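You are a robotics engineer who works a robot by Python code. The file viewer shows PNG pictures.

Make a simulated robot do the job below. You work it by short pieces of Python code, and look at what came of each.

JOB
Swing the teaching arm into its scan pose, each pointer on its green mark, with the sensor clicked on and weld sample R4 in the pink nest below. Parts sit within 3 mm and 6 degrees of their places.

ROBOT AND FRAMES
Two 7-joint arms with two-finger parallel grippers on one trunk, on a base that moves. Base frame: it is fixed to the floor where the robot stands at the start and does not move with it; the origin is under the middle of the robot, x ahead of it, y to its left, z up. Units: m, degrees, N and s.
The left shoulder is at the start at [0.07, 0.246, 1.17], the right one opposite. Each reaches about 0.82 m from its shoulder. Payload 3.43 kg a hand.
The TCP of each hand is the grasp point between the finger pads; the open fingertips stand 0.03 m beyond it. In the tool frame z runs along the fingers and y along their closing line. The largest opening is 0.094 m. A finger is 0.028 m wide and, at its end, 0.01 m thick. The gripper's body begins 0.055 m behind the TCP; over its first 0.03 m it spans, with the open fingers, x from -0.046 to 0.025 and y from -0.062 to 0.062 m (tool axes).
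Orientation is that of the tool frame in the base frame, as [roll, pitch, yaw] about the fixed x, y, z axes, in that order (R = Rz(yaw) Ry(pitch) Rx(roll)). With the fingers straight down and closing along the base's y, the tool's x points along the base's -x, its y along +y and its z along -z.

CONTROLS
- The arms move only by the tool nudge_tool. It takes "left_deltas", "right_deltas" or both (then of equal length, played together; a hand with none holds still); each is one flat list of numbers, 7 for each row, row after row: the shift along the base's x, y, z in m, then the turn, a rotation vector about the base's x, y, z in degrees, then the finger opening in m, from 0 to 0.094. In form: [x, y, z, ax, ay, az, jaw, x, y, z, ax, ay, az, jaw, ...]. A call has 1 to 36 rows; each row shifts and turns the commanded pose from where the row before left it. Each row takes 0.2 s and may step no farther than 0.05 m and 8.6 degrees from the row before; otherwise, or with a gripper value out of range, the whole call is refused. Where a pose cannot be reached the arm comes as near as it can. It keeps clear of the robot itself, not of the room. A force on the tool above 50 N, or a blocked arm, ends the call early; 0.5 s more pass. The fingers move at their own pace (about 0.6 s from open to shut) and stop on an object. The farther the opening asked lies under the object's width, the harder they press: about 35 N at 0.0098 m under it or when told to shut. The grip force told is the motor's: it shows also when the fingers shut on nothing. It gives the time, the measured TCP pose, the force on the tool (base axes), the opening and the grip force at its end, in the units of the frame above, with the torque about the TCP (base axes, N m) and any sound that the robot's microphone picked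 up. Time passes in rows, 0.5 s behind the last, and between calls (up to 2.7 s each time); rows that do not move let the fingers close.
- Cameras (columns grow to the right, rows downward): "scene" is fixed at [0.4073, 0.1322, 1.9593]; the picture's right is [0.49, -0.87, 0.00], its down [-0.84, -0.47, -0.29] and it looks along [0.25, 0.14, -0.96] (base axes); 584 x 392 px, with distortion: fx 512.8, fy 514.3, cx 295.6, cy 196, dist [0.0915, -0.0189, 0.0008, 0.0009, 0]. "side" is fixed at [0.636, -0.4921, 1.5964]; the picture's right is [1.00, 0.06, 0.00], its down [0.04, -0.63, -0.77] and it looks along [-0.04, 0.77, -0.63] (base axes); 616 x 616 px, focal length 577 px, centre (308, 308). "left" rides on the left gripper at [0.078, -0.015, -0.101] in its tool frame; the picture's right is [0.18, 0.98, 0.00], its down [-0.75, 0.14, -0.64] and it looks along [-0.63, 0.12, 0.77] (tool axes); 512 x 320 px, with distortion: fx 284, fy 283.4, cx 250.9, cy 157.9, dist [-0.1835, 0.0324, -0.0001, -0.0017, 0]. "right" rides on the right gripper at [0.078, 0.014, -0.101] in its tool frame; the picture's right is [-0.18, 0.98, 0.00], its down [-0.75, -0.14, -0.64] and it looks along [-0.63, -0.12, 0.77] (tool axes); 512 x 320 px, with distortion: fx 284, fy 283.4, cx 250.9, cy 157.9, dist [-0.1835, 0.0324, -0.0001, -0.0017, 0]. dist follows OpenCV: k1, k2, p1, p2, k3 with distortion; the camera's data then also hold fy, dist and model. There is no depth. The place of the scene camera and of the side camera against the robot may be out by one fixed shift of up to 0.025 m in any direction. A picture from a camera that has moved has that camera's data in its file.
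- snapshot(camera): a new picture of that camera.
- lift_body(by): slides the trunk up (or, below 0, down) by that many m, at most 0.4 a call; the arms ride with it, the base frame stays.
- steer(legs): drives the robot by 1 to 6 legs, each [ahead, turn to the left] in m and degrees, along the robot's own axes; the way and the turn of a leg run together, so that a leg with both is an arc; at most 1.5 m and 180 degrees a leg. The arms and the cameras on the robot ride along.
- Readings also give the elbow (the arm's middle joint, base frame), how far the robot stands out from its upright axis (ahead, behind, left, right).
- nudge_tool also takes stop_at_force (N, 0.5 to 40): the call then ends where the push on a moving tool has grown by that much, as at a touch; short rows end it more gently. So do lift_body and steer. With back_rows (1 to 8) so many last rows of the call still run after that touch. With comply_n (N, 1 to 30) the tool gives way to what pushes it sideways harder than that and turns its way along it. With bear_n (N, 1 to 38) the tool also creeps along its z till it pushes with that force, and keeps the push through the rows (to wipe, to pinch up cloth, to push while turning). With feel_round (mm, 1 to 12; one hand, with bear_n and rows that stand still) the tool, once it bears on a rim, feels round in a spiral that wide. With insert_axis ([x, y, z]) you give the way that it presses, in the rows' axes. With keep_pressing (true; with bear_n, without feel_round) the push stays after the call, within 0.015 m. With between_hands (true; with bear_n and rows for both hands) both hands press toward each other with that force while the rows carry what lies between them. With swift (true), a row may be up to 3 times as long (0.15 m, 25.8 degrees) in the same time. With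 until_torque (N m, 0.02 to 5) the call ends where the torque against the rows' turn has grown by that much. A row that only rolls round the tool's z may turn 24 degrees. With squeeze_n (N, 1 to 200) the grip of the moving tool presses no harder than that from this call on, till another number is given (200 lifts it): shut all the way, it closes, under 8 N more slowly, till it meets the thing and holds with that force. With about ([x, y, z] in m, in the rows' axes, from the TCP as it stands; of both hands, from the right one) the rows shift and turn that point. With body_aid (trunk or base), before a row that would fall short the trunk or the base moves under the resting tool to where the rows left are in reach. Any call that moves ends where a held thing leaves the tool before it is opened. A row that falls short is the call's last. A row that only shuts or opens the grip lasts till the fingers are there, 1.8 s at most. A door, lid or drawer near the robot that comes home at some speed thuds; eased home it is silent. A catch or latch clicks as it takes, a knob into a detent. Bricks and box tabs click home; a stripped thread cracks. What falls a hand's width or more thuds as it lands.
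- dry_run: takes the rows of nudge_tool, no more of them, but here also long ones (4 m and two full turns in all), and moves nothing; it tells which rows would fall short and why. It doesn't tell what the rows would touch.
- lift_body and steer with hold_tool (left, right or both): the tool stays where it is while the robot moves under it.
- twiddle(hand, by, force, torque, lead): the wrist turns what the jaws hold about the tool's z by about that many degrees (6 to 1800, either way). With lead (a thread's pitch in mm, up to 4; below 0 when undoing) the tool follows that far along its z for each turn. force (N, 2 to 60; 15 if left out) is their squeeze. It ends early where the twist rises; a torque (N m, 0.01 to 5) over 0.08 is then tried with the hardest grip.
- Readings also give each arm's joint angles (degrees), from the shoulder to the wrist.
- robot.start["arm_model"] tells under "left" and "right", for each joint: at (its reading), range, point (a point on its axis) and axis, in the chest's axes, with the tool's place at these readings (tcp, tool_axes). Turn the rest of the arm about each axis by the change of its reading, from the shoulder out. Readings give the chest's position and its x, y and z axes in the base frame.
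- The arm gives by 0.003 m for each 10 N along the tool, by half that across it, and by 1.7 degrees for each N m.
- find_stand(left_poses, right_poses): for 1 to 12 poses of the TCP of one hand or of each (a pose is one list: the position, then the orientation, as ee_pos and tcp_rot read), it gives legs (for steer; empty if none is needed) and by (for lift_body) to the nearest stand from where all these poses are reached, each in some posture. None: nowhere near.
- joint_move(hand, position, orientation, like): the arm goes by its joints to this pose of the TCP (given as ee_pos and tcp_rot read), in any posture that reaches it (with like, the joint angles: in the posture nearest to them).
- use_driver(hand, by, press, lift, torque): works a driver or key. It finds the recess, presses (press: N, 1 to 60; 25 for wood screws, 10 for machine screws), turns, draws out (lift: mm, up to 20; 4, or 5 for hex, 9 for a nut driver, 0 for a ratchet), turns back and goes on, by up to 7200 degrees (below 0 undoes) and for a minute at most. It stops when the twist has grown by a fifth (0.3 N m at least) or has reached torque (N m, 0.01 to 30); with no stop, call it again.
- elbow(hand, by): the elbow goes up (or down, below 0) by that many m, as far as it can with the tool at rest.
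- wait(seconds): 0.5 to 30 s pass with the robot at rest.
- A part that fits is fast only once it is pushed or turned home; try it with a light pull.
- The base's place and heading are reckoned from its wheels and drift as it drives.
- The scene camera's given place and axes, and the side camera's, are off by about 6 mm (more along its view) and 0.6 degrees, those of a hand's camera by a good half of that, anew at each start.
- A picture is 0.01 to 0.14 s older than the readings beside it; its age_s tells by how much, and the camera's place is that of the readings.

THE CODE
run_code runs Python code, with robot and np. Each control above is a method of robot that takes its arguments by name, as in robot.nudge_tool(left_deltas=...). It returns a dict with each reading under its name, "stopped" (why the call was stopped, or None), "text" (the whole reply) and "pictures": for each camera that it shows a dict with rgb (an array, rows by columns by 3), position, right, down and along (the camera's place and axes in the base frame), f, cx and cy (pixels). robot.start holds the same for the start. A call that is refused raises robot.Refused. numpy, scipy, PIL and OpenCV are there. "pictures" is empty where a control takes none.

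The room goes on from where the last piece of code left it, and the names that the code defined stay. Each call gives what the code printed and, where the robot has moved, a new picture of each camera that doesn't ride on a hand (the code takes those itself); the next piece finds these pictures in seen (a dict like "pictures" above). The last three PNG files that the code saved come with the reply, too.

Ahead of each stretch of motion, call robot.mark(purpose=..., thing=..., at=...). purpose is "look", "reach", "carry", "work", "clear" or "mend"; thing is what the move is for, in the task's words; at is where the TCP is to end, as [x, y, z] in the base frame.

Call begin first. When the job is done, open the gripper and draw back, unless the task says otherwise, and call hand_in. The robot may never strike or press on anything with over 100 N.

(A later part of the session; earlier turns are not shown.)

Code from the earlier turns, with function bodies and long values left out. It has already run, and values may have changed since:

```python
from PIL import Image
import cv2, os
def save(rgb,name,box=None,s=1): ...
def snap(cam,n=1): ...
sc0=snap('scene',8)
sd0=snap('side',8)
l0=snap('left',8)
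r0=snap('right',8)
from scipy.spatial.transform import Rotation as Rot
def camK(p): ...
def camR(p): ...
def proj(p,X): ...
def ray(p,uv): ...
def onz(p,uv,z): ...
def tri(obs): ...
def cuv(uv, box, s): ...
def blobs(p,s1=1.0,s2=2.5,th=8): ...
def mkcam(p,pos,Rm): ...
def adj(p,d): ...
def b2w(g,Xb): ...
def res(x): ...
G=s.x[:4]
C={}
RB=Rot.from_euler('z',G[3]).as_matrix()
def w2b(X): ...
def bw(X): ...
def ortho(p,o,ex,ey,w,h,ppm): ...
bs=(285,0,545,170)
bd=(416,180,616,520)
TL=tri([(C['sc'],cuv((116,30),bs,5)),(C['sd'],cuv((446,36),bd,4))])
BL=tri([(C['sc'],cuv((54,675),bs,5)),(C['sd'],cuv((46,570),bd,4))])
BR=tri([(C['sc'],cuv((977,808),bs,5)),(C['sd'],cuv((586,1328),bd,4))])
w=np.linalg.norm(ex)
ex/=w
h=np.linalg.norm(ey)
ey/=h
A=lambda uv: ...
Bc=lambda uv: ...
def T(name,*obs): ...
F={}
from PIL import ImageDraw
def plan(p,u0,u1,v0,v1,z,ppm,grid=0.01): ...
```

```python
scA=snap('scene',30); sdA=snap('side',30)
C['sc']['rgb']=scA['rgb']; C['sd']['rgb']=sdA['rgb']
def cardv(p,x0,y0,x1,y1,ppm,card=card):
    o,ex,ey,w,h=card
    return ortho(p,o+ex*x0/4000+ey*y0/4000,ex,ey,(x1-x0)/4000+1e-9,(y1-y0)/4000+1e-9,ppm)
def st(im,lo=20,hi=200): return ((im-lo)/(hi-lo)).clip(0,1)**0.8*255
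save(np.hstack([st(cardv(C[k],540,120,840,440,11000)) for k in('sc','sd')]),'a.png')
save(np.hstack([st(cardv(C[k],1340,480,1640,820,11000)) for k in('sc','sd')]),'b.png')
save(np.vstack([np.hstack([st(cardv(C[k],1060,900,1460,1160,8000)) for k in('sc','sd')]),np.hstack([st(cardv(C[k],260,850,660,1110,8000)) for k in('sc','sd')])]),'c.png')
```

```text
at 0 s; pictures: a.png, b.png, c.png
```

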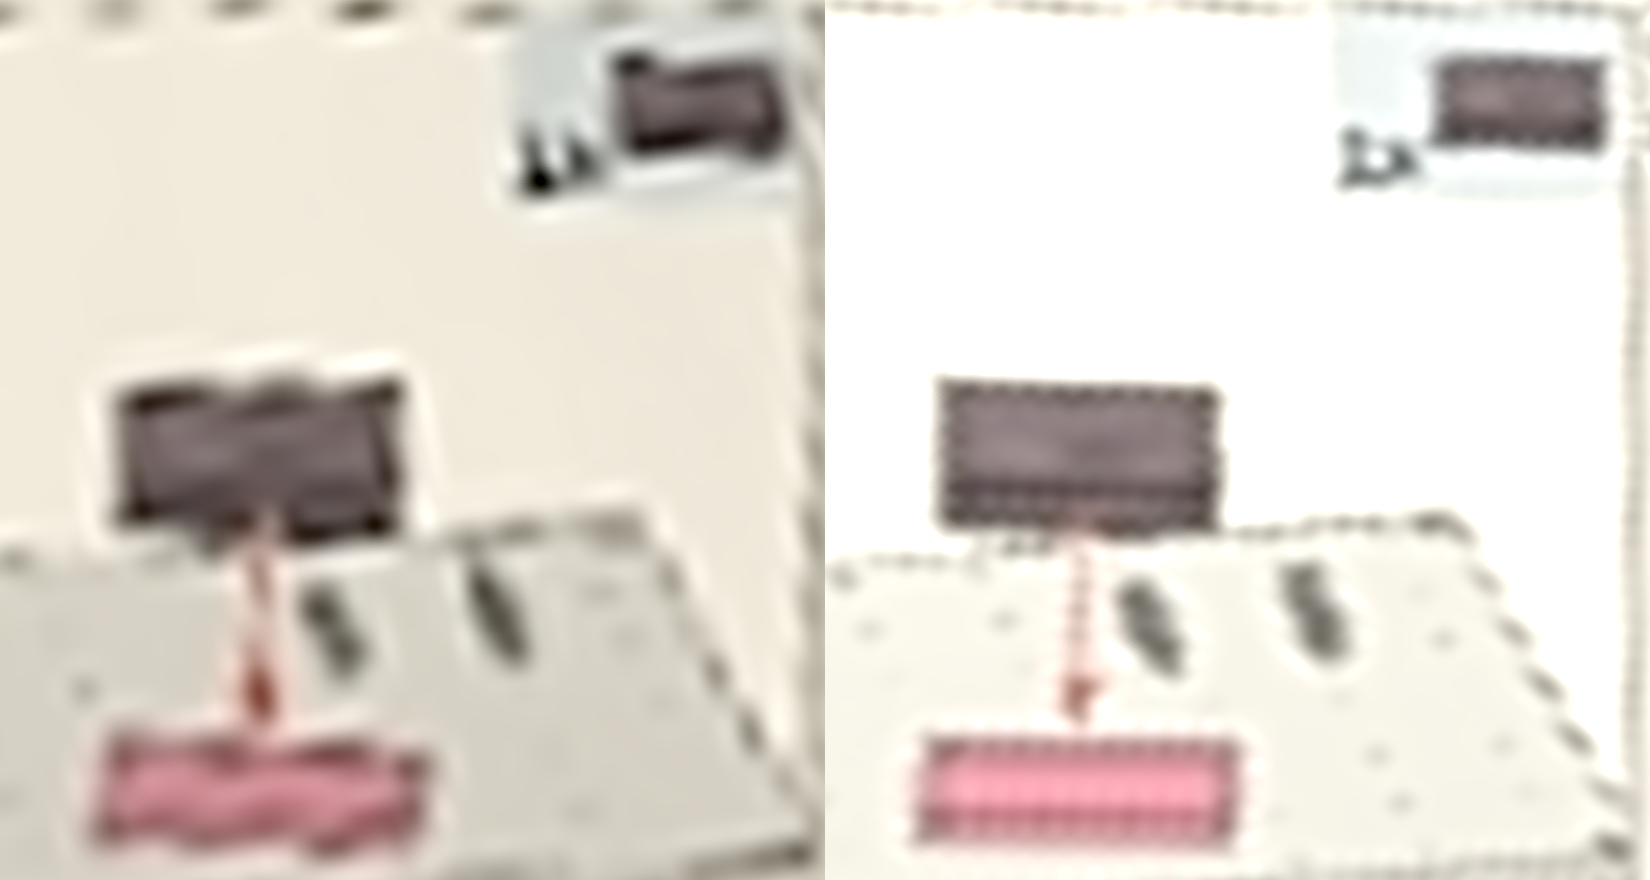

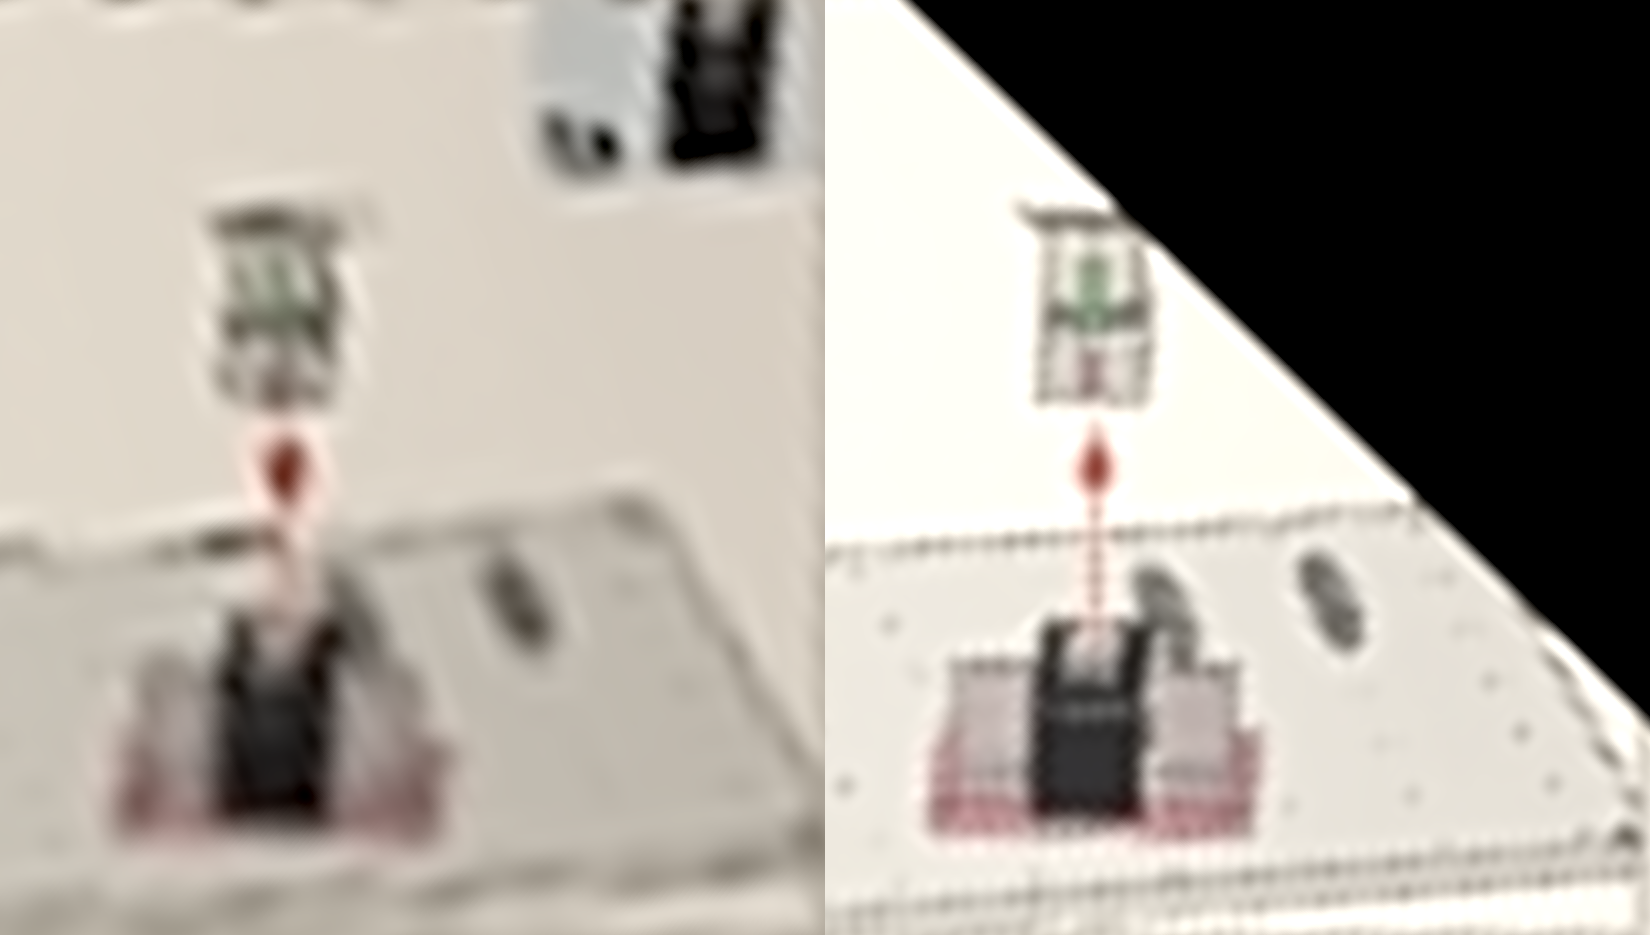

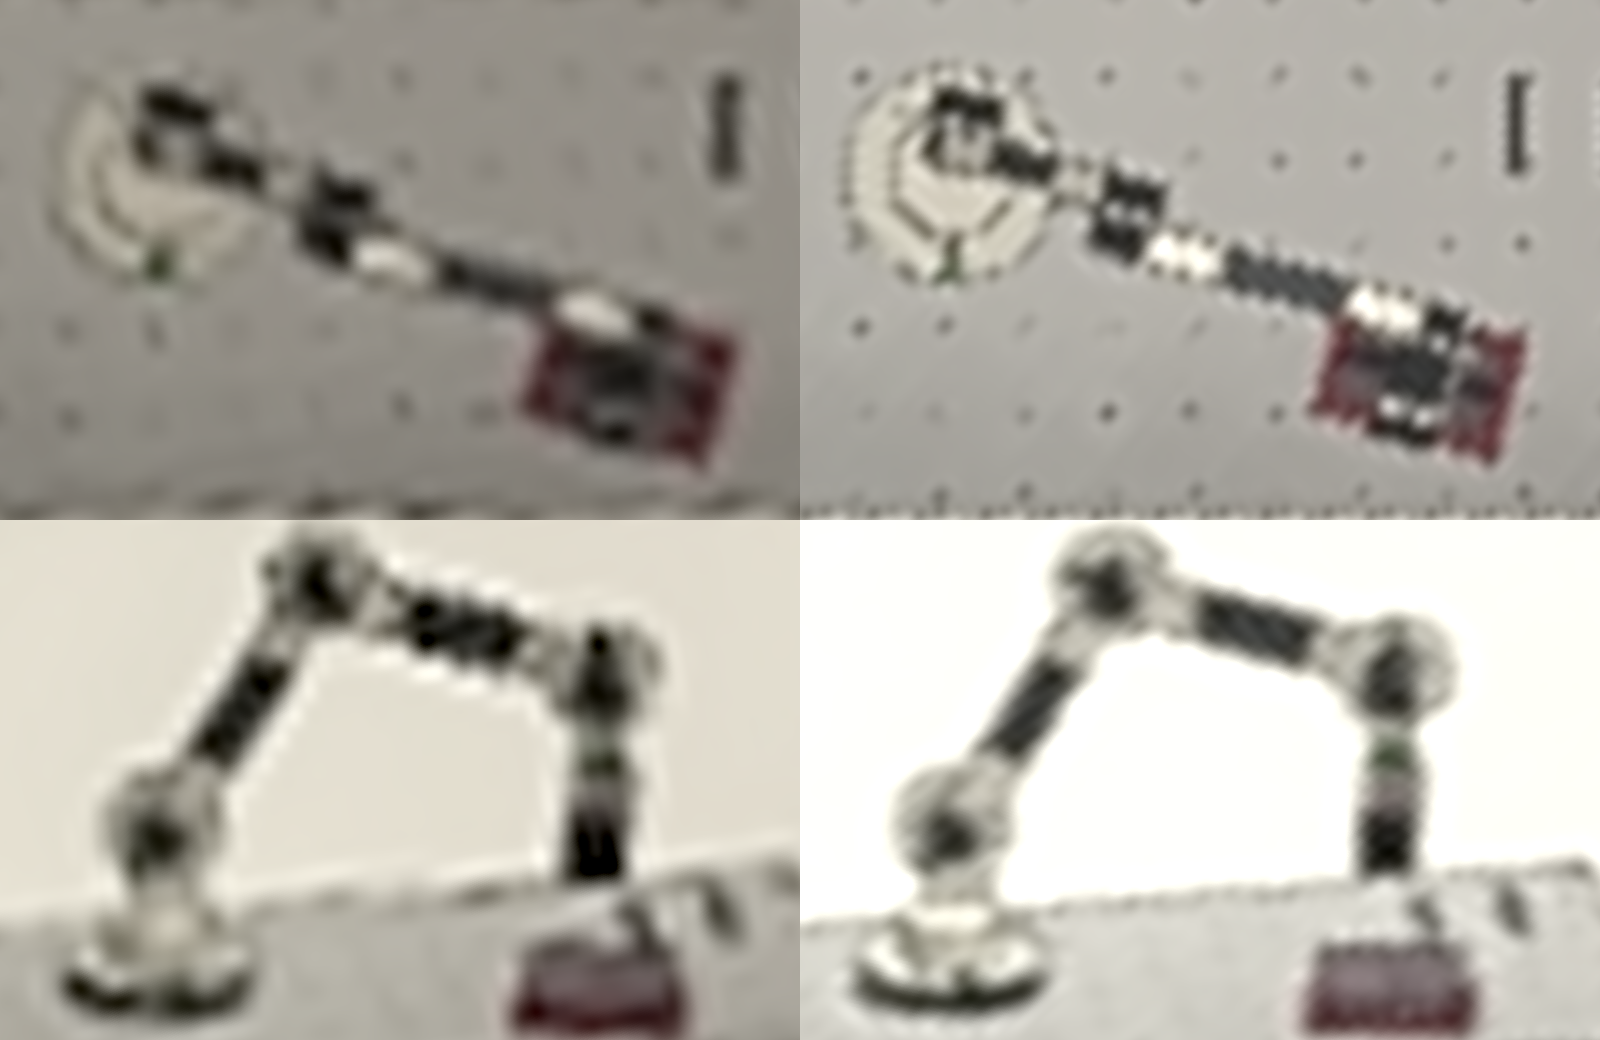

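```python
def cardxy(p,card=card):
    o,ex,ey,w,h=card; H,W=p['rgb'].shape[:2]
    uv=np.stack(np.meshgrid(np.arange(W),np.arange(H)),-1).reshape(-1,2).astype(float)
    v=ray(p,uv); n=np.cross(ex,ey); t=((o-p['position'])@n)/(v@n)
    X=p['position']+v*t[:,None]-o
    xy=np.linalg.lstsq(np.c_[ex,ey],X.T,rcond=None)[0].T*4000
    return xy,p['rgb'].reshape(-1,3)
CX={k:cardxy(C[k]) for k in('sc','sd')}
def prof(k,x0,x1,y0,y1,slope=0.0,W=800,H=500):
    xy,c=CX[k]; m=(xy[:,0]>x0)&(xy[:,0]<x1)&(xy[:,1]>y0)&(xy[:,1]<y1)
    y=xy[m,1]-slope*(xy[m,0]-(x0+x1)/2); c=c[m]
    im=np.full((H,W,3),255,np.uint8)
    for g in range(0,201,20): cv2.line(im,(0,H-int(g*2.4)),(W,H-int(g*2.4)),(220,220,220),1)
    for yy in range(int(y0),int(y1),5): 
        X=int((yy-y0)/(y1-y0)*W); cv2.putText(im,str(yy),(X,H-5),0,0.35,(0,0,0))
    for yy,cc in zip(y,c):
        for j,col in enumerate([(255,0,0),(0,170,0),(0,0,255)]):
            cv2.circle(im,(int((yy-y0)/(y1-y0)*W),H-int(cc[j]*2.4)),2,col,-1)
    return im
save(np.vstack([np.hstack([prof('sd',592,675,250,325,0.02),prof('sc',594,677,250,325,0.02)]),np.hstack([prof('sd',770,815,132,182,0.02),prof('sc',772,817,132,182,0.02)])]),'a.png')
sbox=(400,165,460,225)
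save(scA['rgb'],'b.png',(390,170,456,226),16)
save(sdA['rgb'],'c.png',(405,398,485,484),14)
```

```text
at 0 s; pictures: a.png, b.png, c.png
```

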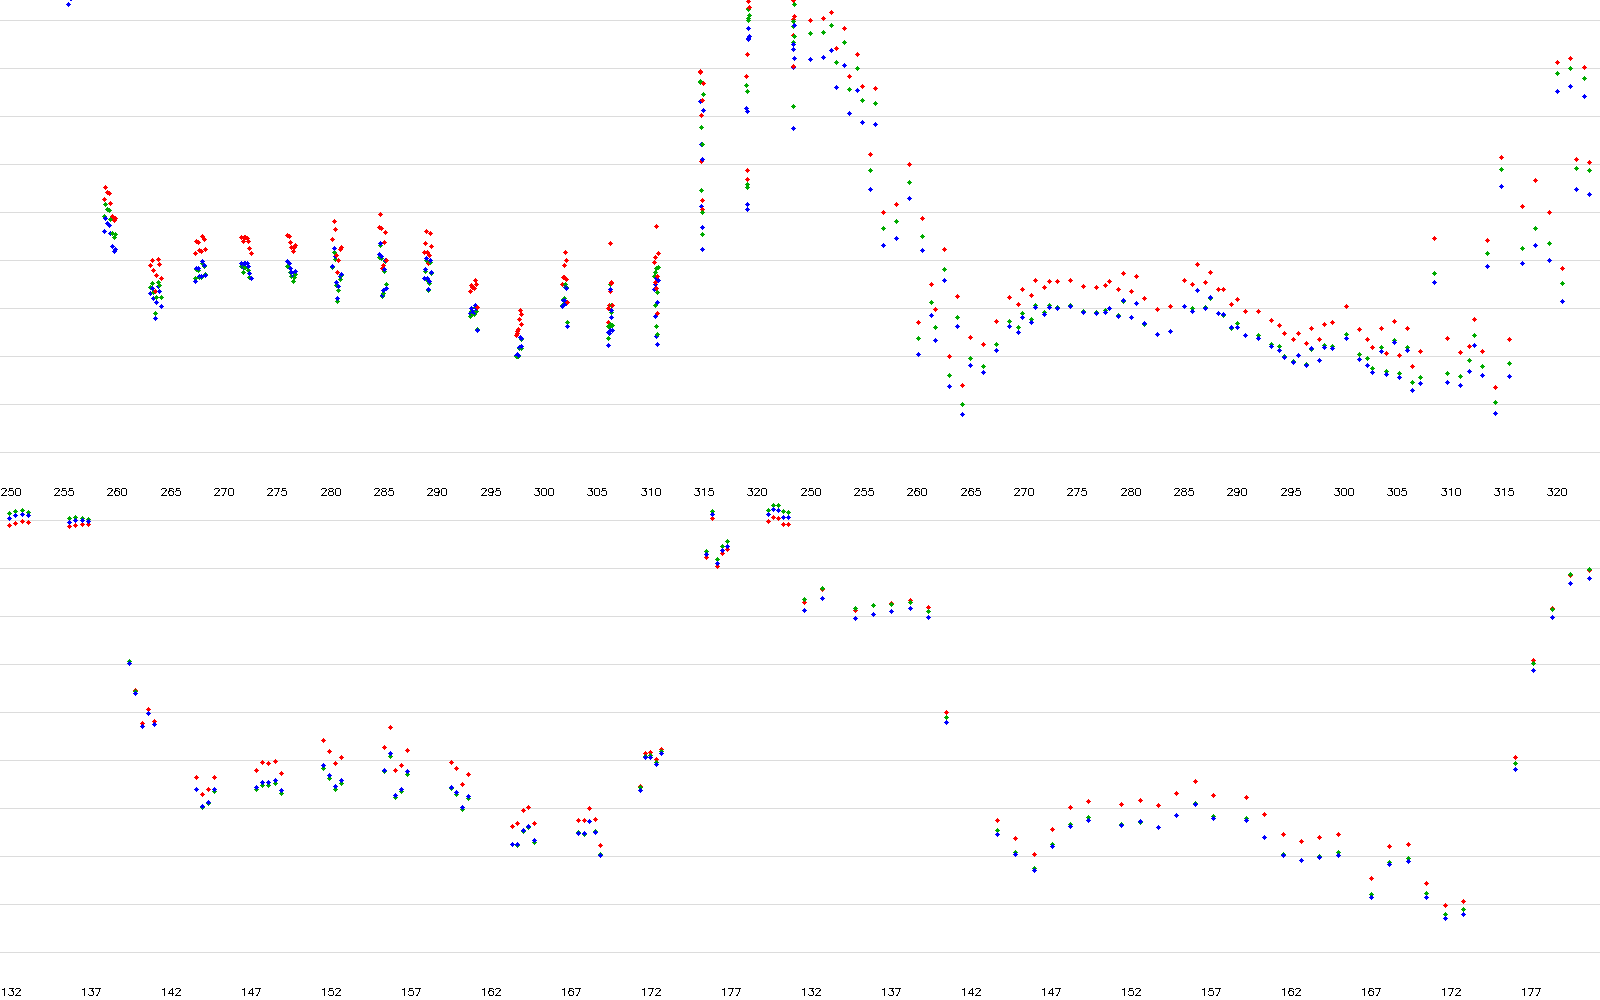

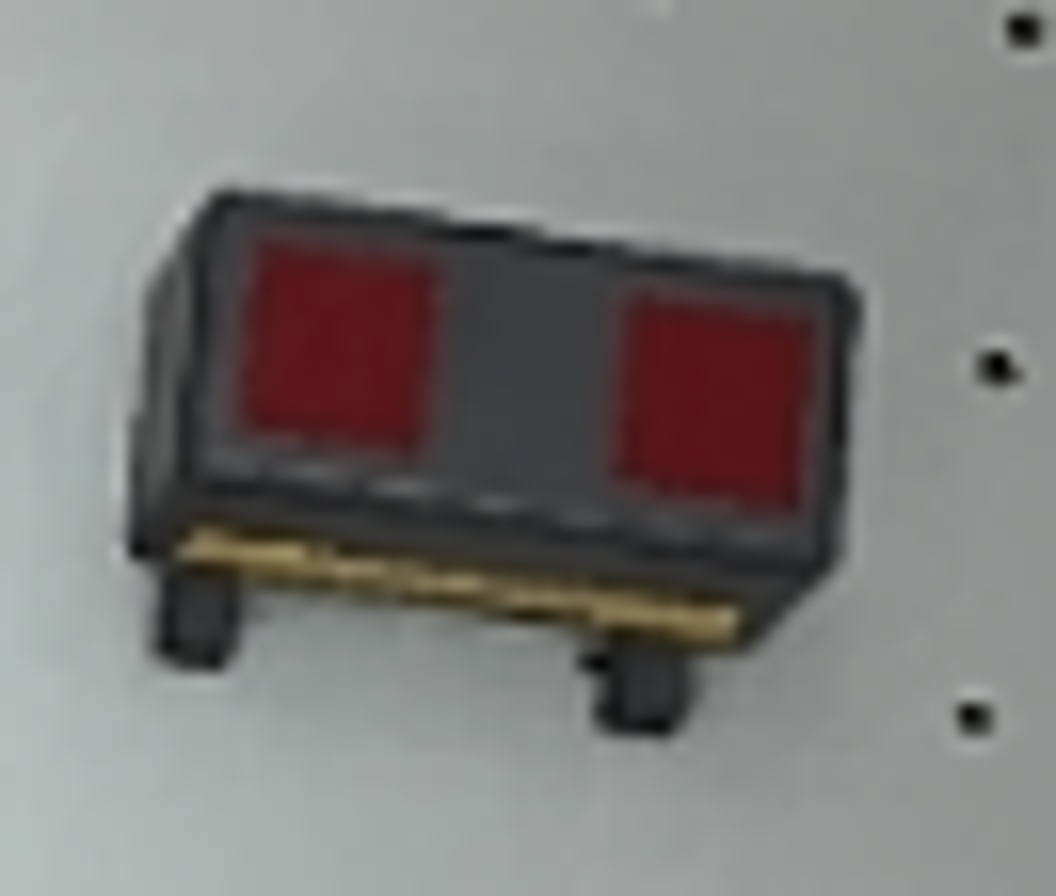

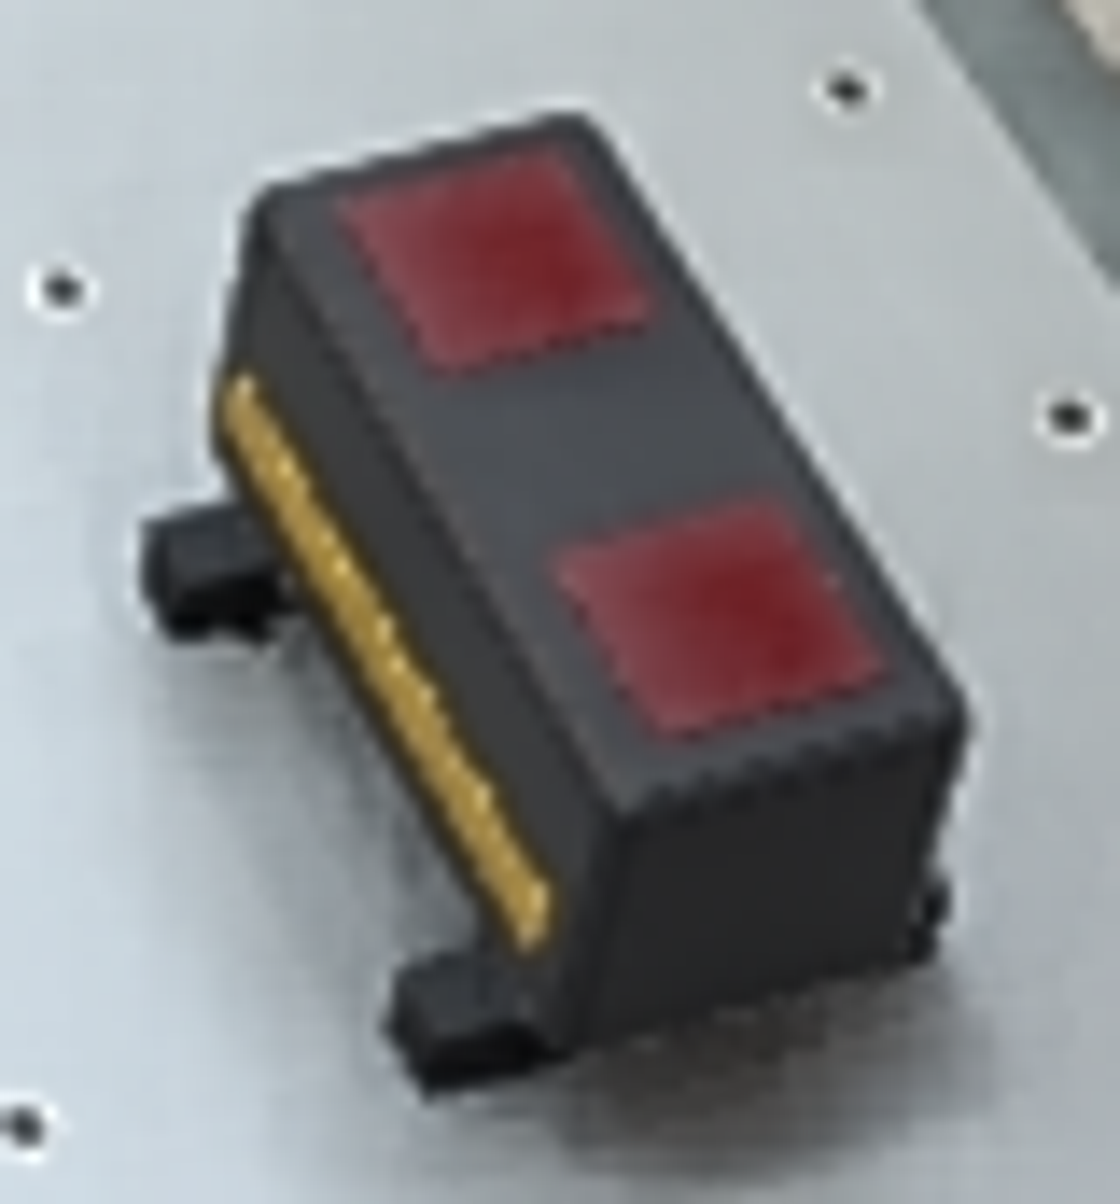

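```python
xy,c=CX['sd']
for yy in (289,293.3,297.6,302,306.2,310.5):
    y=xy[:,1]-0.02*(xy[:,0]-633.5)
    m=(abs(y-yy)<1.5)&(xy[:,0]>578)&(xy[:,0]<690)
    o=np.argsort(xy[m,0]); print(yy,[(int(a),int(b.mean())) for a,b in zip(xy[m,0][o],c[m][o])])
S1=lambda uv:(C['sc'],cuv(uv,(390,170),16)); S2=lambda uv:(C['sd'],cuv(uv,(405,398),14))
ws=[T('w',S1(a),S2(b)) for a,b in [((240,432),(338,208)),((252,238),(556,146)),((440,260),(660,312)),((428,458),(440,380)),((614,485),(550,555)),((626,290),(778,494)),((815,314),(890,672)),((803,512),(668,745))]]
print(np.mean(ws,0))
T('body near right top',S1((828,560)),S2((612,825)));T('body far right top',S1((858,280)),S2((968,706)));T('body near left top',S1((190,468)),S2((255,197)));T('body far left top',S1((218,186)),S2((585,110)))
T('body near right bottom',S1((752,652)),S2((572,1058)))
T('rail',S1((682,725)),S2((420,1052)))
T('web top far',(C['sc'],cuv((226,114),(280,165),7)),(C['sd'],cuv((551,78),(290,320),6)),(C['l'],cuv((342,660),(150,80),7)))
T('web top near',(C['sd'],cuv((231,152),(290,320),6)),(C['l'],cuv((178,279),(150,80),7)))
save(plan(C['l'],0.31,0.35,0.18,0.22,0.004,15000),'a.png')
```

```text
289 [(584, 98), (595, 96), (606, 99), (616, 104), (627, 96), (637, 91), (648, 94), (658, 103), (668, 98)]
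293.3 [(579, 180), (589, 75), (600, 80), (610, 83), (621, 81), (632, 81), (642, 81), (652, 84), (663, 83), (673, 74)]
297.6 [(583, 92), (594, 63), (605, 63), (615, 63), (626, 64), (636, 67), (647, 71), (657, 70), (668, 67), (678, 61), (688, 230)]
302 [(578, 192), (588, 74), (599, 84), (610, 87), (620, 85), (631, 88), (641, 94), (652, 92), (662, 85), (672, 76), (683, 142)]
306.2 [(582, 102), (593, 69), (604, 74), (614, 74), (625, 77), (635, 95), (646, 82), (656, 83), (667, 75), (677, 66), (687, 228)]
310.5 [(587, 91), (598, 93), (609, 95), (619, 83), (630, 101), (640, 76), (651, 70), (661, 87), (671, 97), (682, 121)]
w [0.5395 0.2067 0.056 ] [array([ 0.1, -0.2]), array([-0.3,  0.1])]
w [0.5385 0.2331 0.0559] [array([ 0. , -0.1]), array([-0.1,  0. ])]
w [0.5626 0.2331 0.0568] [array([-0. ,  0.1]), array([ 0.2, -0.1])]
w [0.5637 0.2067 0.0563] [array([ 0. , -0.1]), array([-0.2,  0.1])]
w [0.5875 0.2068 0.0567] [array([ 0.1, -0.2]), array([-0.3,  0.1])]
w [0.587  0.2334 0.056 ] [array([ 0., -0.]), array([-0.,  0.])]
w [0.6109 0.2331 0.0572] [array([-0.1,  0.1]), array([ 0.2, -0.1])]
w [0.6118 0.2072 0.0563] [array([ 0.1, -0.2]), array([-0.4,  0.1])]
[0.5752 0.22   0.0564]
body near right top [0.6161 0.2011 0.0521] [array([-0.2,  0.4]), array([ 0.7, -0.2])]
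body far right top [0.6162 0.2389 0.0562] [array([-0.1,  0.1]), array([ 0.2, -0.1])]
body near left top [0.5338 0.2009 0.0538] [array([-0. ,  0.1]), array([ 0.1, -0. ])]
body far left top [0.5337 0.2398 0.0543] [array([-0. ,  0.1]), array([ 0.1, -0. ])]
body near right bottom [0.617  0.2009 0.0136] [array([ 0.1, -0.2]), array([-0.3,  0.1])]
rail [0.6093 0.1895 0.0094] [array([-0.1,  0.3]), array([ 0.4, -0.1])]
web top far [0.3438 0.2141 0.0452] [array([ 0. , -0.1]), array([-0. , -0.1]), array([-0.1, -0.1])]
web top near [0.3463 0.115  0.0452] [array([-0.1,  0.1]), array([0.1, 0.2])]
at 0 s; pictures: a.png
```

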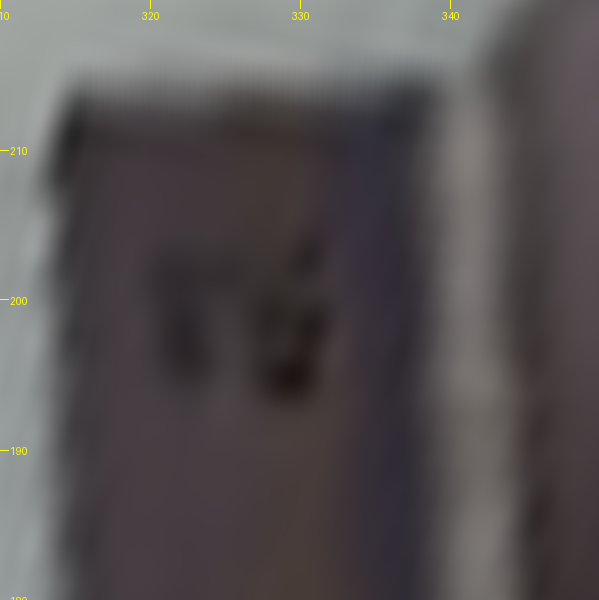

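```python
AM=robot.start['arm_model']
def fk(h,q,full=False):
    m=AM[h]; Rm=np.eye(3); t=np.zeros(3); pts=[];axs=[]
    for i in range(7):
        p=np.array(m['point'][i]); a=np.array(m['axis'][i]); a=a/np.linalg.norm(a)
        pts.append(Rm@p+t); axs.append(Rm@a)
        Ri=Rot.from_rotvec(a*np.radians(q[i]-m['at'][i])).as_matrix()
        t=t+Rm@(p-Ri@p); Rm=Rm@Ri
    P=Rm@np.array(m['tcp'])+t; Rt=Rm@np.array(m['tool_axes']).T
    return (P,Rt,np.array(pts),np.array(axs)) if full else (P,Rt)
for h in AM:
    P,Rt,pts,axs=fk(h,AM[h]['at'],True)
    print(h,np.linalg.norm(pts[3]-pts[1]),np.linalg.norm(pts[5]-pts[3]),np.linalg.norm(P-pts[5]))
    for e in (2,20,40,90,144):
        q=np.array(AM[h]['at']);q[3]=e; pts=fk(h,q,True)[2]; print(e,np.linalg.norm(pts[5]-pts[1]))
print('table edge',w2b(onz(C['sd'],[(305,612),(205,255)],G[2]-0.008)))
print('legs',w2b(onz(C['sd'],[(247,485),(206,321),(181,224)],0)))
print('base front at z .15/.25/.3',[onz(C['sd'],[(122,545),(163,605),(40,543)],z) for z in(.15,.25,.3)])
print('robot',w2b([0,0,0]))
save(sdA['rgb'],'a.png',(0,300,320,616),3)
save(r0['rgb'],'b.png',None,3)
help(robot.find_stand); help(robot.dry_run)
```

```text
left 0.2910509577376443 0.3356894398100721 0.19000002631578766
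2 0.6248552696129146
20 0.6247807222369555
40 0.6067610517447124
90 0.48413929104181125
144 0.2528126697892277
right 0.2910761755966984 0.33578400795749636 0.1900002631577125
2 0.6249775469937084
20 0.6248972864526767
40 0.6068681843480694
90 0.4842110136411722
144 0.2528371562403954
table edge [[ 0.7315 -0.0424 -0.008 ]
 [-0.0664 -0.0352 -0.008 ]]
legs [[-0.0381 -0.0076 -0.8707]
 [-0.8667 -0.0029 -0.8707]
 [-1.6853 -0.0021 -0.8707]]
base front at z .15/.25/.3 [array([[ 0.0962,  0.2602,  0.15  ],
       [ 0.2422,  0.1163,  0.15  ],
       [-0.1211,  0.253 ,  0.15  ]]), array([[ 0.1335,  0.2087,  0.25  ],
       [ 0.2694,  0.0748,  0.25  ],
       [-0.0687,  0.202 ,  0.25  ]]), array([[ 0.1522,  0.183 ,  0.3   ],
       [ 0.283 ,  0.0541,  0.3   ],
       [-0.0425,  0.1766,  0.3   ]])]
robot [[ 0.3525 -0.5519 -0.8707]]
Help on function call in module __main__:

call(**given)

Help on function call in module __main__:

call(**given)
at 0 s; pictures: a.png, b.png
```

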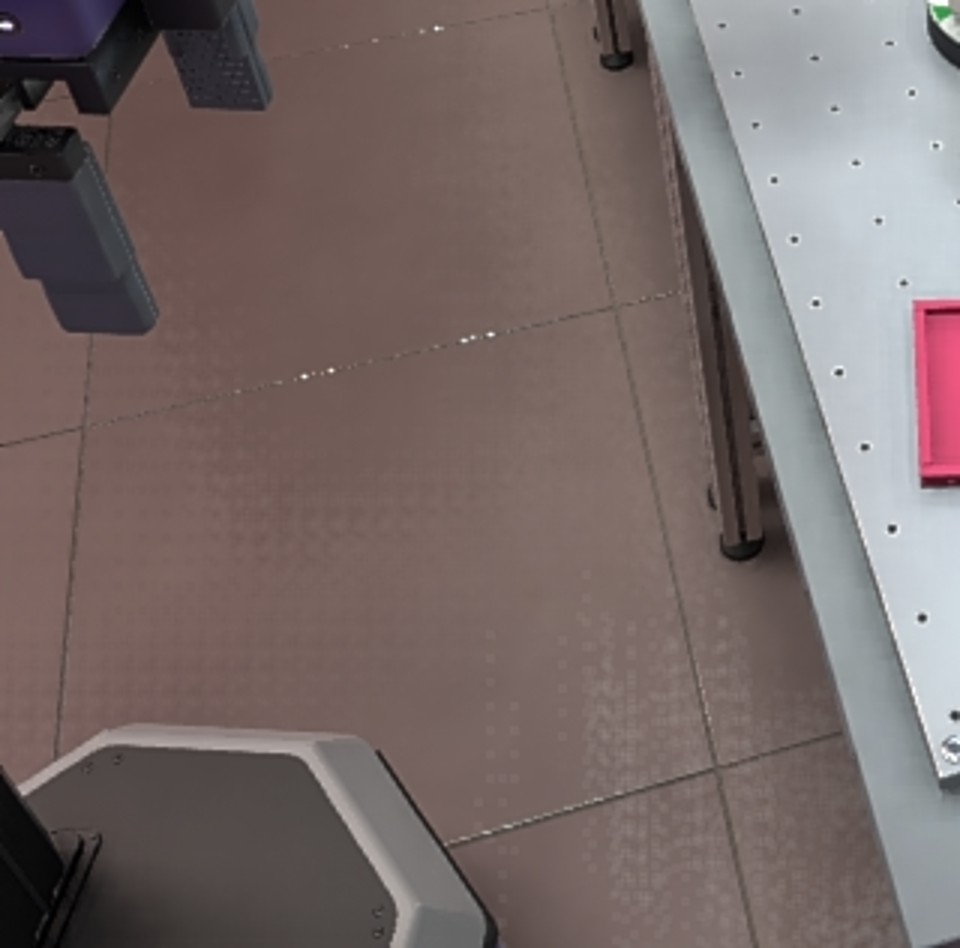

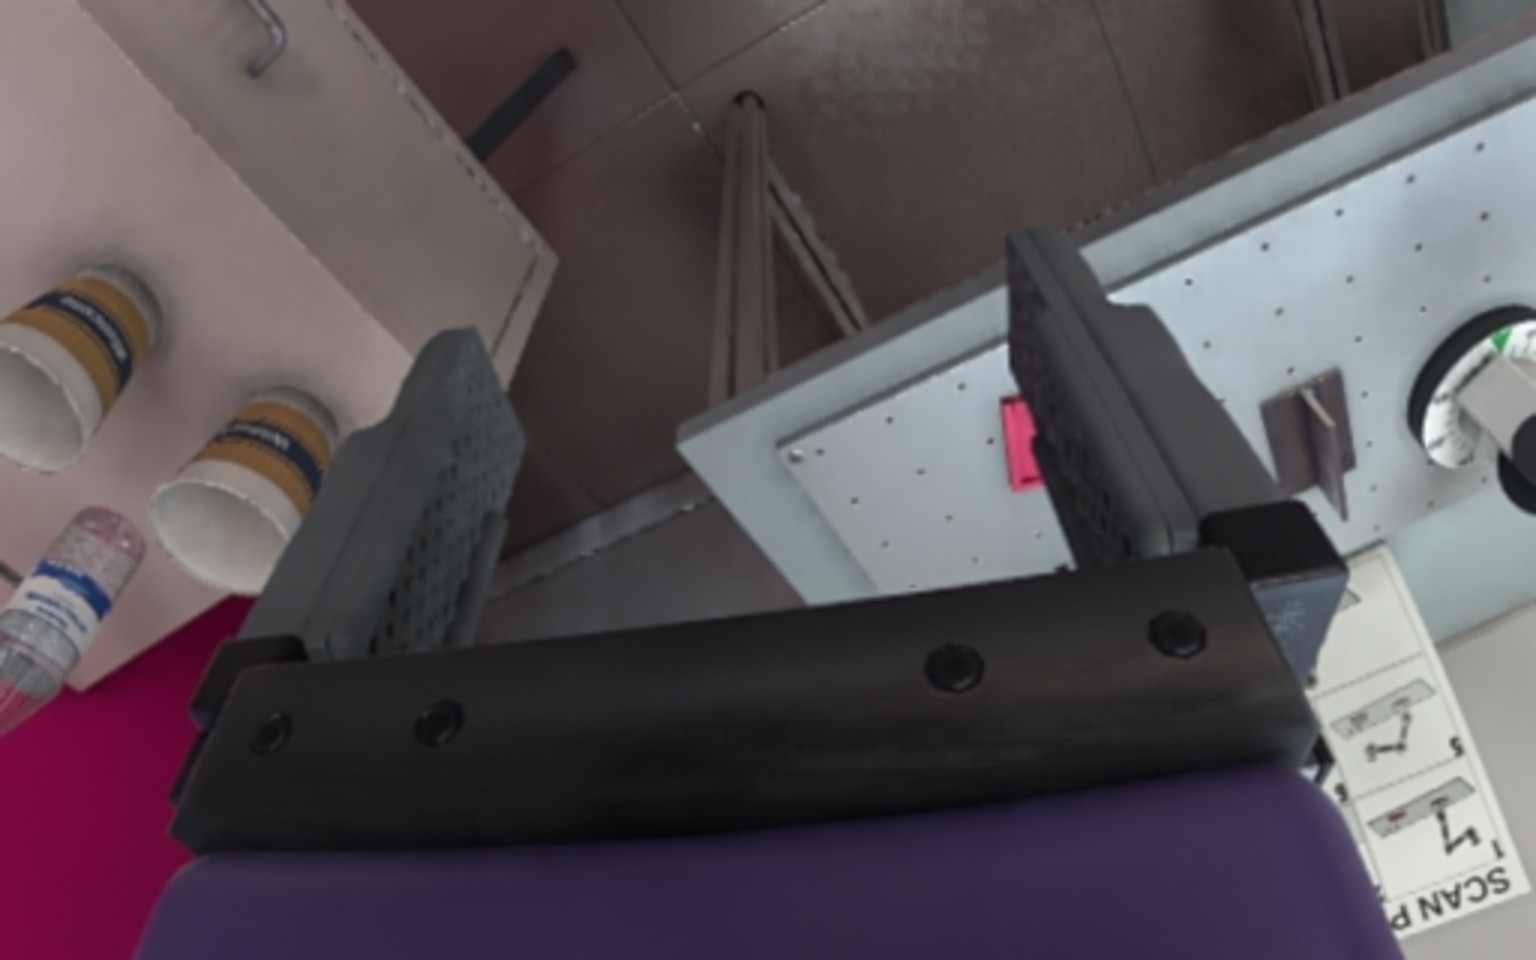

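```python
from scipy.spatial.transform import Slerp
D=np.radians; Zv=np.array([0,0,1.])
def Rz(a): return Rot.from_euler('z',a,degrees=True).as_matrix()
def Rax(ax,a): ax=np.array(ax,float); return Rot.from_rotvec(ax/np.linalg.norm(ax)*D(a)).as_matrix()
def toolR(x,z):
    z=np.array(z,float); z/=np.linalg.norm(z); x=np.array(x,float); x=x-z*(x@z); x/=np.linalg.norm(x); return np.c_[x,np.cross(z,x),z]
def az(a): return np.array([np.cos(D(a)),np.sin(D(a)),0])
TA=dict(c=np.array([0.205,0.190,0]),zs=0.1035,L1=0.22,L2=0.2,nf=-0.0095,nw=-0.043,rs=0.082)
def tarm(q1,e1,e2,e3):
    a=az(q1); n=az(q1+90); d=lambda e: a*np.cos(D(e))+Zv*np.sin(D(e))
    S=TA['c']+Zv*TA['zs']; E=S+TA['L1']*d(e1); W=E+TA['L2']*d(e2)
    return dict(a=a,n=n,S=S,E=E,W=W,d1=d(e1),d2=d(e2),d3=d(e3),p2=d(e2+90),p3=d(e3+90),d=d)
def Lfore(q1,e1,e2,s=0.115,up=0.012,tilt=15):
    t=tarm(q1,e1,e2,0); P=t['E']+s*t['d2']+up*t['p2']+TA['nf']*t['n']
    return P,toolR(t['d'](e2+tilt),t['d'](e2+tilt-90))
def Lwrist(e3,back=0,camup=1,r=0.036,q=(-15,60,-15)):
    t=tarm(*q,e3); P=t['W']+r*t['d3']+(-0.058-back)*t['n']
    return P,toolR(camup*t['d3'],t['n'])
def Rsock(h,roll=0,q=(-15,60,-15,75)):
    t=tarm(*q); P=t['W']+(TA['rs']+h)*t['d3']+TA['nw']*t['n']
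    return P,Rax(t['d3'],roll)@toolR(t['p3'],-t['d3'])
def down(P,a): return np.array(P,float),toolR(az(a),-Zv)
def ikstep(h,q,P,Rt,it=40,qn=None):
    q=np.array(q,float); rng=np.array(AM[h]['range']); mid=rng.mean(1); half=(rng[:,1]-rng[:,0])/2
    for k in range(it):
        p,R_,pts,axs=fk(h,q,True)
        e=np.r_[P-p,0.3*Rot.from_matrix(Rt@R_.T).as_rotvec()]
        J=np.vstack([np.cross(axs,p-pts).T,0.3*axs.T])
        Ji=J.T@np.linalg.inv(J@J.T+1e-4*np.eye(6))
        g=-((q-mid)/half)**5*0.06*(k<it-6)
        dq=Ji@e+(np.eye(7)-np.linalg.pinv(J)@J)@g
        dq*=min(1,0.2/np.abs(dq).max())
        q=np.clip(q+np.degrees(dq),rng[:,0],rng[:,1])
    p,R_,pts,axs=fk(h,q,True)
    return q,np.linalg.norm(P-p),np.degrees(Rot.from_matrix(Rt@R_.T).magnitude()),pts[3]
def simseq(h,q,seq,stand,verbose=True):
    # stand: u,v,heading(board azimuth),chest z (world)
    o=np.array([stand[0],stand[1],stand[3]-G[2]]); Rc=Rz(stand[2]); worst=0
    p,R_=fk(h,q)
    for name,(P,Rt) in seq:
        P=Rc.T@(P-o); Rt=Rc.T@Rt
        n=int(max(2,np.linalg.norm(P-p)/0.05,np.degrees(Rot.from_matrix(Rt@R_.T).magnitude())/12))
        sl=Slerp([0,1],Rot.from_matrix([R_,Rt])); w=0
        for t in np.linspace(0,1,n+1)[1:]:
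            q,ep,er,el=ikstep(h,q,p+(P-p)*t,sl(t).as_matrix(),12); w=max(w,ep*1000+er)
        p,R_=P,Rt; worst=max(worst,w)
        if verbose: print('%-10s'%name,np.round(q).astype(int),'err %.1f'%w,'elbow',np.round(Rc@el+o,2))
    return worst
seqR=[('over',down([.345,.1645,.12],-88.6)),('samp',down([.345,.1645,.047],-88.6)),('nest',down([.4865,.0695,.052],-195)),('sens',down([.575,.22,.05],-180)),('up',down([.575,.18,.3],-185)),('sock',Rsock(0.06)),('in',Rsock(0.035)),('roll',Rsock(0.035,90)),('off',Rsock(0.10,90))]
def mkL(cu): return [('over',Lfore(-150,105,0,up=0.08)),('fore',Lfore(-150,105,0))]+[('sw%d'%a,Lfore(a,105,0)) for a in(-105,-60,-15)]+[('sh',Lfore(-15,60,-15)),('off',Lfore(-15,60,-15,up=0.08)),('pre',Lwrist(75,0.08,cu)),('wr',Lwrist(75,0,cu))]+[('w%d'%e,Lwrist(e,0,cu)) for e in (20,-35,-90)]+[('back',Lwrist(-90,0.08,cu))]
import time
for stand in [(0.38,-0.385,85,1.24)]:
    t0=time.time()
    simseq('right',AM['right']['at'],seqR,stand)
    for cu in (1,-1):
        print('cam',cu); simseq('left',AM['left']['at'],mkL(cu),stand)
    print(time.time()-t0)
```

```text
over       [  98   -8   64   55   88   87 -153] err 0.0 elbow [ 0.59 -0.05  0.4 ]
samp       [  89  -11   62   49   85   81 -153] err 0.0 elbow [ 0.58 -0.05  0.35]
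nest       [ 95  26  63  99  69  77 -29] err 0.0 elbow [ 0.76 -0.07  0.38]
sens       [ 90  18  63  58  82  80 -80] err 0.0 elbow [ 0.72 -0.06  0.36]
up         [119  26  65  74  85 106 -82] err 0.0 elbow [ 0.75 -0.1   0.49]
sock       [126  43  79 103  93 101 -51] err 0.0 elbow [ 0.82 -0.16  0.5 ]
in         [124  43  79 105  92  98 -49] err 0.0 elbow [ 0.82 -0.16  0.49]
roll       [ 123   43   80  105   91   99 -139] err 0.0 elbow [ 0.82 -0.16  0.49]
off        [ 129   43   81   99   92  108 -146] err 0.0 elbow [ 0.82 -0.17  0.51]
cam 1
over       [ 153    3    5   74   18 -108  -15] err 0.0 elbow [ 0.14 -0.14  0.61]
fore       [150   5   7  82   9 -95 -17] err 0.0 elbow [ 0.13 -0.12  0.61]
sw-105     [152   1   2  85  27 -99  23] err 0.0 elbow [ 0.15 -0.13  0.61]
sw-60      [153  -2   1  86  39 -95  62] err 0.0 elbow [ 0.17 -0.14  0.62]
sw-15      [153  -6  -1  86  46 -84  98] err 0.0 elbow [ 0.18 -0.14  0.61]
sh         [151 -22  19  82  31 -75 124] err 0.0 elbow [ 0.27 -0.15  0.59]
off        [152 -16  26  75  27 -87 135] err 0.0 elbow [ 0.25 -0.15  0.6 ]
pre        [152 -23  62 133  14 113 109] err 68.3 elbow [ 0.29 -0.17  0.59]
wr         [139 -17  52 122   2 108 101] err 0.0 elbow [ 0.26 -0.11  0.56]
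w20        [135 -23  52 117   3 110  46] err 0.0 elbow [ 0.29 -0.11  0.54]
w-35       [127 -23  48 115  -6 116 -12] err 1.8 elbow [ 0.29 -0.09  0.51]
w-90       [126 -22  44 118  -9 117 -64] err 0.0 elbow [ 0.29 -0.08  0.51]
back       [125 -23  51 128 -17 139 -75] err 12.0 elbow [ 0.29 -0.09  0.5 ]
cam -1
over       [ 153    3    5   74   18 -108  -15] err 0.0 elbow [ 0.14 -0.14  0.61]
fore       [150   5   7  82   9 -95 -17] err 0.0 elbow [ 0.13 -0.12  0.61]
sw-105     [152   1   2  85  27 -99  23] err 0.0 elbow [ 0.15 -0.13  0.61]
sw-60      [153  -2   1  86  39 -95  62] err 0.0 elbow [ 0.17 -0.14  0.62]
sw-15      [153  -6  -1  86  46 -84  98] err 0.0 elbow [ 0.18 -0.14  0.61]
sh         [151 -22  19  82  31 -75 124] err 0.0 elbow [ 0.27 -0.15  0.59]
off        [152 -16  26  75  27 -87 135] err 0.0 elbow [ 0.25 -0.15  0.6 ]
pre        [ 149  -23   61  132  -91 -116  172] err 11.5 elbow [ 0.29 -0.16  0.58]
wr         [ 127   -8   55  122 -113 -118  165] err 2.8 elbow [ 0.23 -0.06  0.53]
w20        [ 122  -14   55  117 -112 -121  111] err 0.0 elbow [ 0.25 -0.06  0.5 ]
w-35       [ 119  -17   51  115 -112 -122   61] err 0.0 elbow [ 0.27 -0.06  0.48]
w-90       [ 119  -15   46  118 -114 -123   11] err 0.0 elbow [ 0.26 -0.05  0.48]
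back       [ 116  -17   51  128  -92 -150   31] err 0.0 elbow [ 0.27 -0.05  0.47]
1.0855045318603516
at 0 s; pictures: none, as the robot has not moved
```

```python
def wrist(P,Rt): return P-0.19*Rt[:,2]
def shoulders(st):
    o=np.array([st[0],st[1],st[3]-G[2]]); Rc=Rz(st[2]); return o+Rc@[0.07,0.246,0],o+Rc@[0.07,-0.246,0]
for v in(-0.40,-0.44):
  for u in(0.40,0.44,0.48):
    for hd in(90,100,110):
        sl_,sr_=shoulders((u,v,hd,1.22))
        dR=[np.linalg.norm(wrist(*p)-sr_) for n_,p in seqR if n_ in('samp','nest','sens','sock')]
        dL=[np.linalg.norm(wrist(*p)-sl_) for n_,p in mkL(1) if n_ in('fore','sw-15','sh','pre','wr','w-90','back')]
        print(u,v,hd,np.round(dR,2),np.round(dL,2))
```

```text
0.4 -0.4 90 [0.59 0.44 0.57 0.44] [0.55 0.54 0.54 0.3  0.36 0.37 0.32]
0.4 -0.4 100 [0.55 0.4  0.52 0.4 ] [0.59 0.58 0.58 0.33 0.39 0.4  0.35]
0.4 -0.4 110 [0.5  0.36 0.48 0.37] [0.64 0.62 0.62 0.36 0.42 0.43 0.37]
0.44 -0.4 90 [0.61 0.46 0.57 0.45] [0.55 0.53 0.52 0.27 0.33 0.34 0.29]
0.44 -0.4 100 [0.57 0.42 0.53 0.41] [0.59 0.58 0.56 0.3  0.36 0.38 0.32]
0.44 -0.4 110 [0.53 0.37 0.49 0.37] [0.63 0.62 0.6  0.33 0.39 0.41 0.34]
0.48 -0.4 90 [0.63 0.48 0.58 0.46] [0.55 0.53 0.5  0.24 0.3  0.32 0.26]
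0.48 -0.4 100 [0.59 0.44 0.54 0.42] [0.59 0.58 0.55 0.27 0.33 0.35 0.29]
0.48 -0.4 110 [0.55 0.39 0.5  0.38] [0.63 0.62 0.59 0.3  0.37 0.39 0.32]
0.4 -0.44 90 [0.62 0.48 0.6  0.48] [0.59 0.57 0.57 0.32 0.38 0.4  0.34]
0.4 -0.44 100 [0.58 0.44 0.56 0.44] [0.63 0.62 0.61 0.35 0.42 0.43 0.37]
0.4 -0.44 110 [0.54 0.39 0.52 0.4 ] [0.67 0.66 0.65 0.38 0.45 0.46 0.4 ]
0.44 -0.44 90 [0.64 0.49 0.61 0.48] [0.59 0.57 0.55 0.29 0.35 0.37 0.31]
0.44 -0.44 100 [0.6  0.45 0.57 0.44] [0.63 0.61 0.6  0.32 0.39 0.4  0.34]
0.44 -0.44 110 [0.56 0.41 0.53 0.41] [0.67 0.66 0.64 0.35 0.42 0.44 0.37]
0.48 -0.44 90 [0.67 0.51 0.62 0.49] [0.59 0.57 0.54 0.26 0.33 0.34 0.28]
0.48 -0.44 100 [0.62 0.47 0.58 0.45] [0.63 0.61 0.58 0.29 0.36 0.38 0.31]
0.48 -0.44 110 [0.58 0.43 0.53 0.42] [0.67 0.66 0.62 0.33 0.4  0.42 0.35]
at 0 s; pictures: none, as the robot has not moved
```

```python
def ik0(h,q,P,Rt,it=60):
    q=np.array(q,float); rng=np.array(AM[h]['range'])
    for k in range(it):
        p,R_,pts,axs=fk(h,q,True)
        e=np.r_[P-p,0.3*Rot.from_matrix(Rt@R_.T).as_rotvec()]
        if np.linalg.norm(e)<2e-4: return q,pts[3]
        J=np.vstack([np.cross(axs,p-pts).T,0.3*axs.T])
        dq=J.T@np.linalg.solve(J@J.T+1e-4*np.eye(6),e); dq*=min(1,0.4/np.abs(dq).max())
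        q=np.clip(q+np.degrees(dq),rng[:,0],rng[:,1])
    return None,None
def allik(h,pose,stand,n=120):
    o=np.array([stand[0],stand[1],stand[3]-G[2]]); Rc=Rz(stand[2]); rng=np.array(AM[h]['range']); out=[]
    rs=np.random.RandomState(0)
    for i in range(n):
        q,el=ik0(h,rs.uniform(rng[:,0],rng[:,1]),Rc.T@(pose[0]-o),Rc.T@pose[1])
        if q is not None and all(np.abs(q-a).max()>18 for a,b in out): out.append((q,Rc@el+o))
    out.sort(key=lambda t:(t[0][5]>0,t[0][2]))
    for q,el in out: print(np.round(q).astype(int),np.round(el,2))
stand=(0.40,-0.41,96,1.22)
for cu in(1,-1):
    print('cam',cu); allik('left',Lwrist(75,0,cu),stand)
print('top'); allik('left',Lfore(-15,60,-15),stand)
```

```text
cam 1
[ 142  -20   53  116 -121  -93  -17] [ 0.25 -0.18  0.55]
[ 114   -3   64  116 -134 -107  -38] [ 0.16 -0.09  0.45]
[  32    0  113  116  164  -82 -119] [ 0.16 -0.2   0.11]
[  13  -10  122  116  151  -66 -139] [ 0.21 -0.28  0.08]
[147 -23  52 116   8  90 113] [ 0.27 -0.2   0.55]
[116  -4  63 116 -21 107  76] [ 0.16 -0.1   0.46]
[ 86   6  80 116 -43 108  48] [ 0.11 -0.08  0.32]
[ 68   8  92 116 -52 103  35] [ 0.11 -0.1   0.24]
cam -1
[ 147  -23   52  116 -120  -89  165] [ 0.27 -0.2   0.55]
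[ 111   -1   66  116 -136 -108  140] [ 0.15 -0.09  0.44]
[  73    8   89  116 -164 -105  104] [ 0.11 -0.09  0.26]
[ 29  -2 114 116 162 -80  59] [ 0.17 -0.21  0.1 ]
[ 12 -11 123 116 150 -64  39] [ 0.22 -0.29  0.08]
[ -5 -23 127 116 142 -49  19] [ 0.28 -0.36  0.09]
[147 -23  52 116   8  89 -67] [ 0.27 -0.2   0.55]
[123  -8  60 116 -14 104 -95] [ 0.19 -0.12  0.49]
[  77    7   86  116  -48  106 -139] [ 0.11 -0.09  0.28]
[  54    6  100  116  -57   96 -153] [ 0.12 -0.13  0.18]
[  19   -7  120  116  -64   71 -172] [ 0.2  -0.26  0.09]
top
[139 -23  28  60  23 -88 131] [ 0.25 -0.16  0.53]
[123  -7  60  60 -14 -99 154] [ 0.18 -0.11  0.49]
[ 111   -3   79   60  -30 -111  165] [ 0.16 -0.09  0.45]
[  88   -6  115   60  -48 -144 -172] [ 0.17 -0.08  0.35]
[ 139  -23   28   60  151   88 -100] [ 0.25 -0.16  0.53]
[132 -14  44  60 128  91 -92] [ 0.21 -0.14  0.52]
[118  -5  69  60  93 104 -86] [ 0.17 -0.1   0.47]
[105  -2  89  60  64 118 -89] [ 0.16 -0.09  0.42]
[ 93  -4 108  60  32 136 -99] [ 0.17 -0.08  0.37]
[  82   -9  126   60   -7  158 -120] [ 0.19 -0.08  0.33]
at 0 s; pictures: none, as the robot has not moved
```

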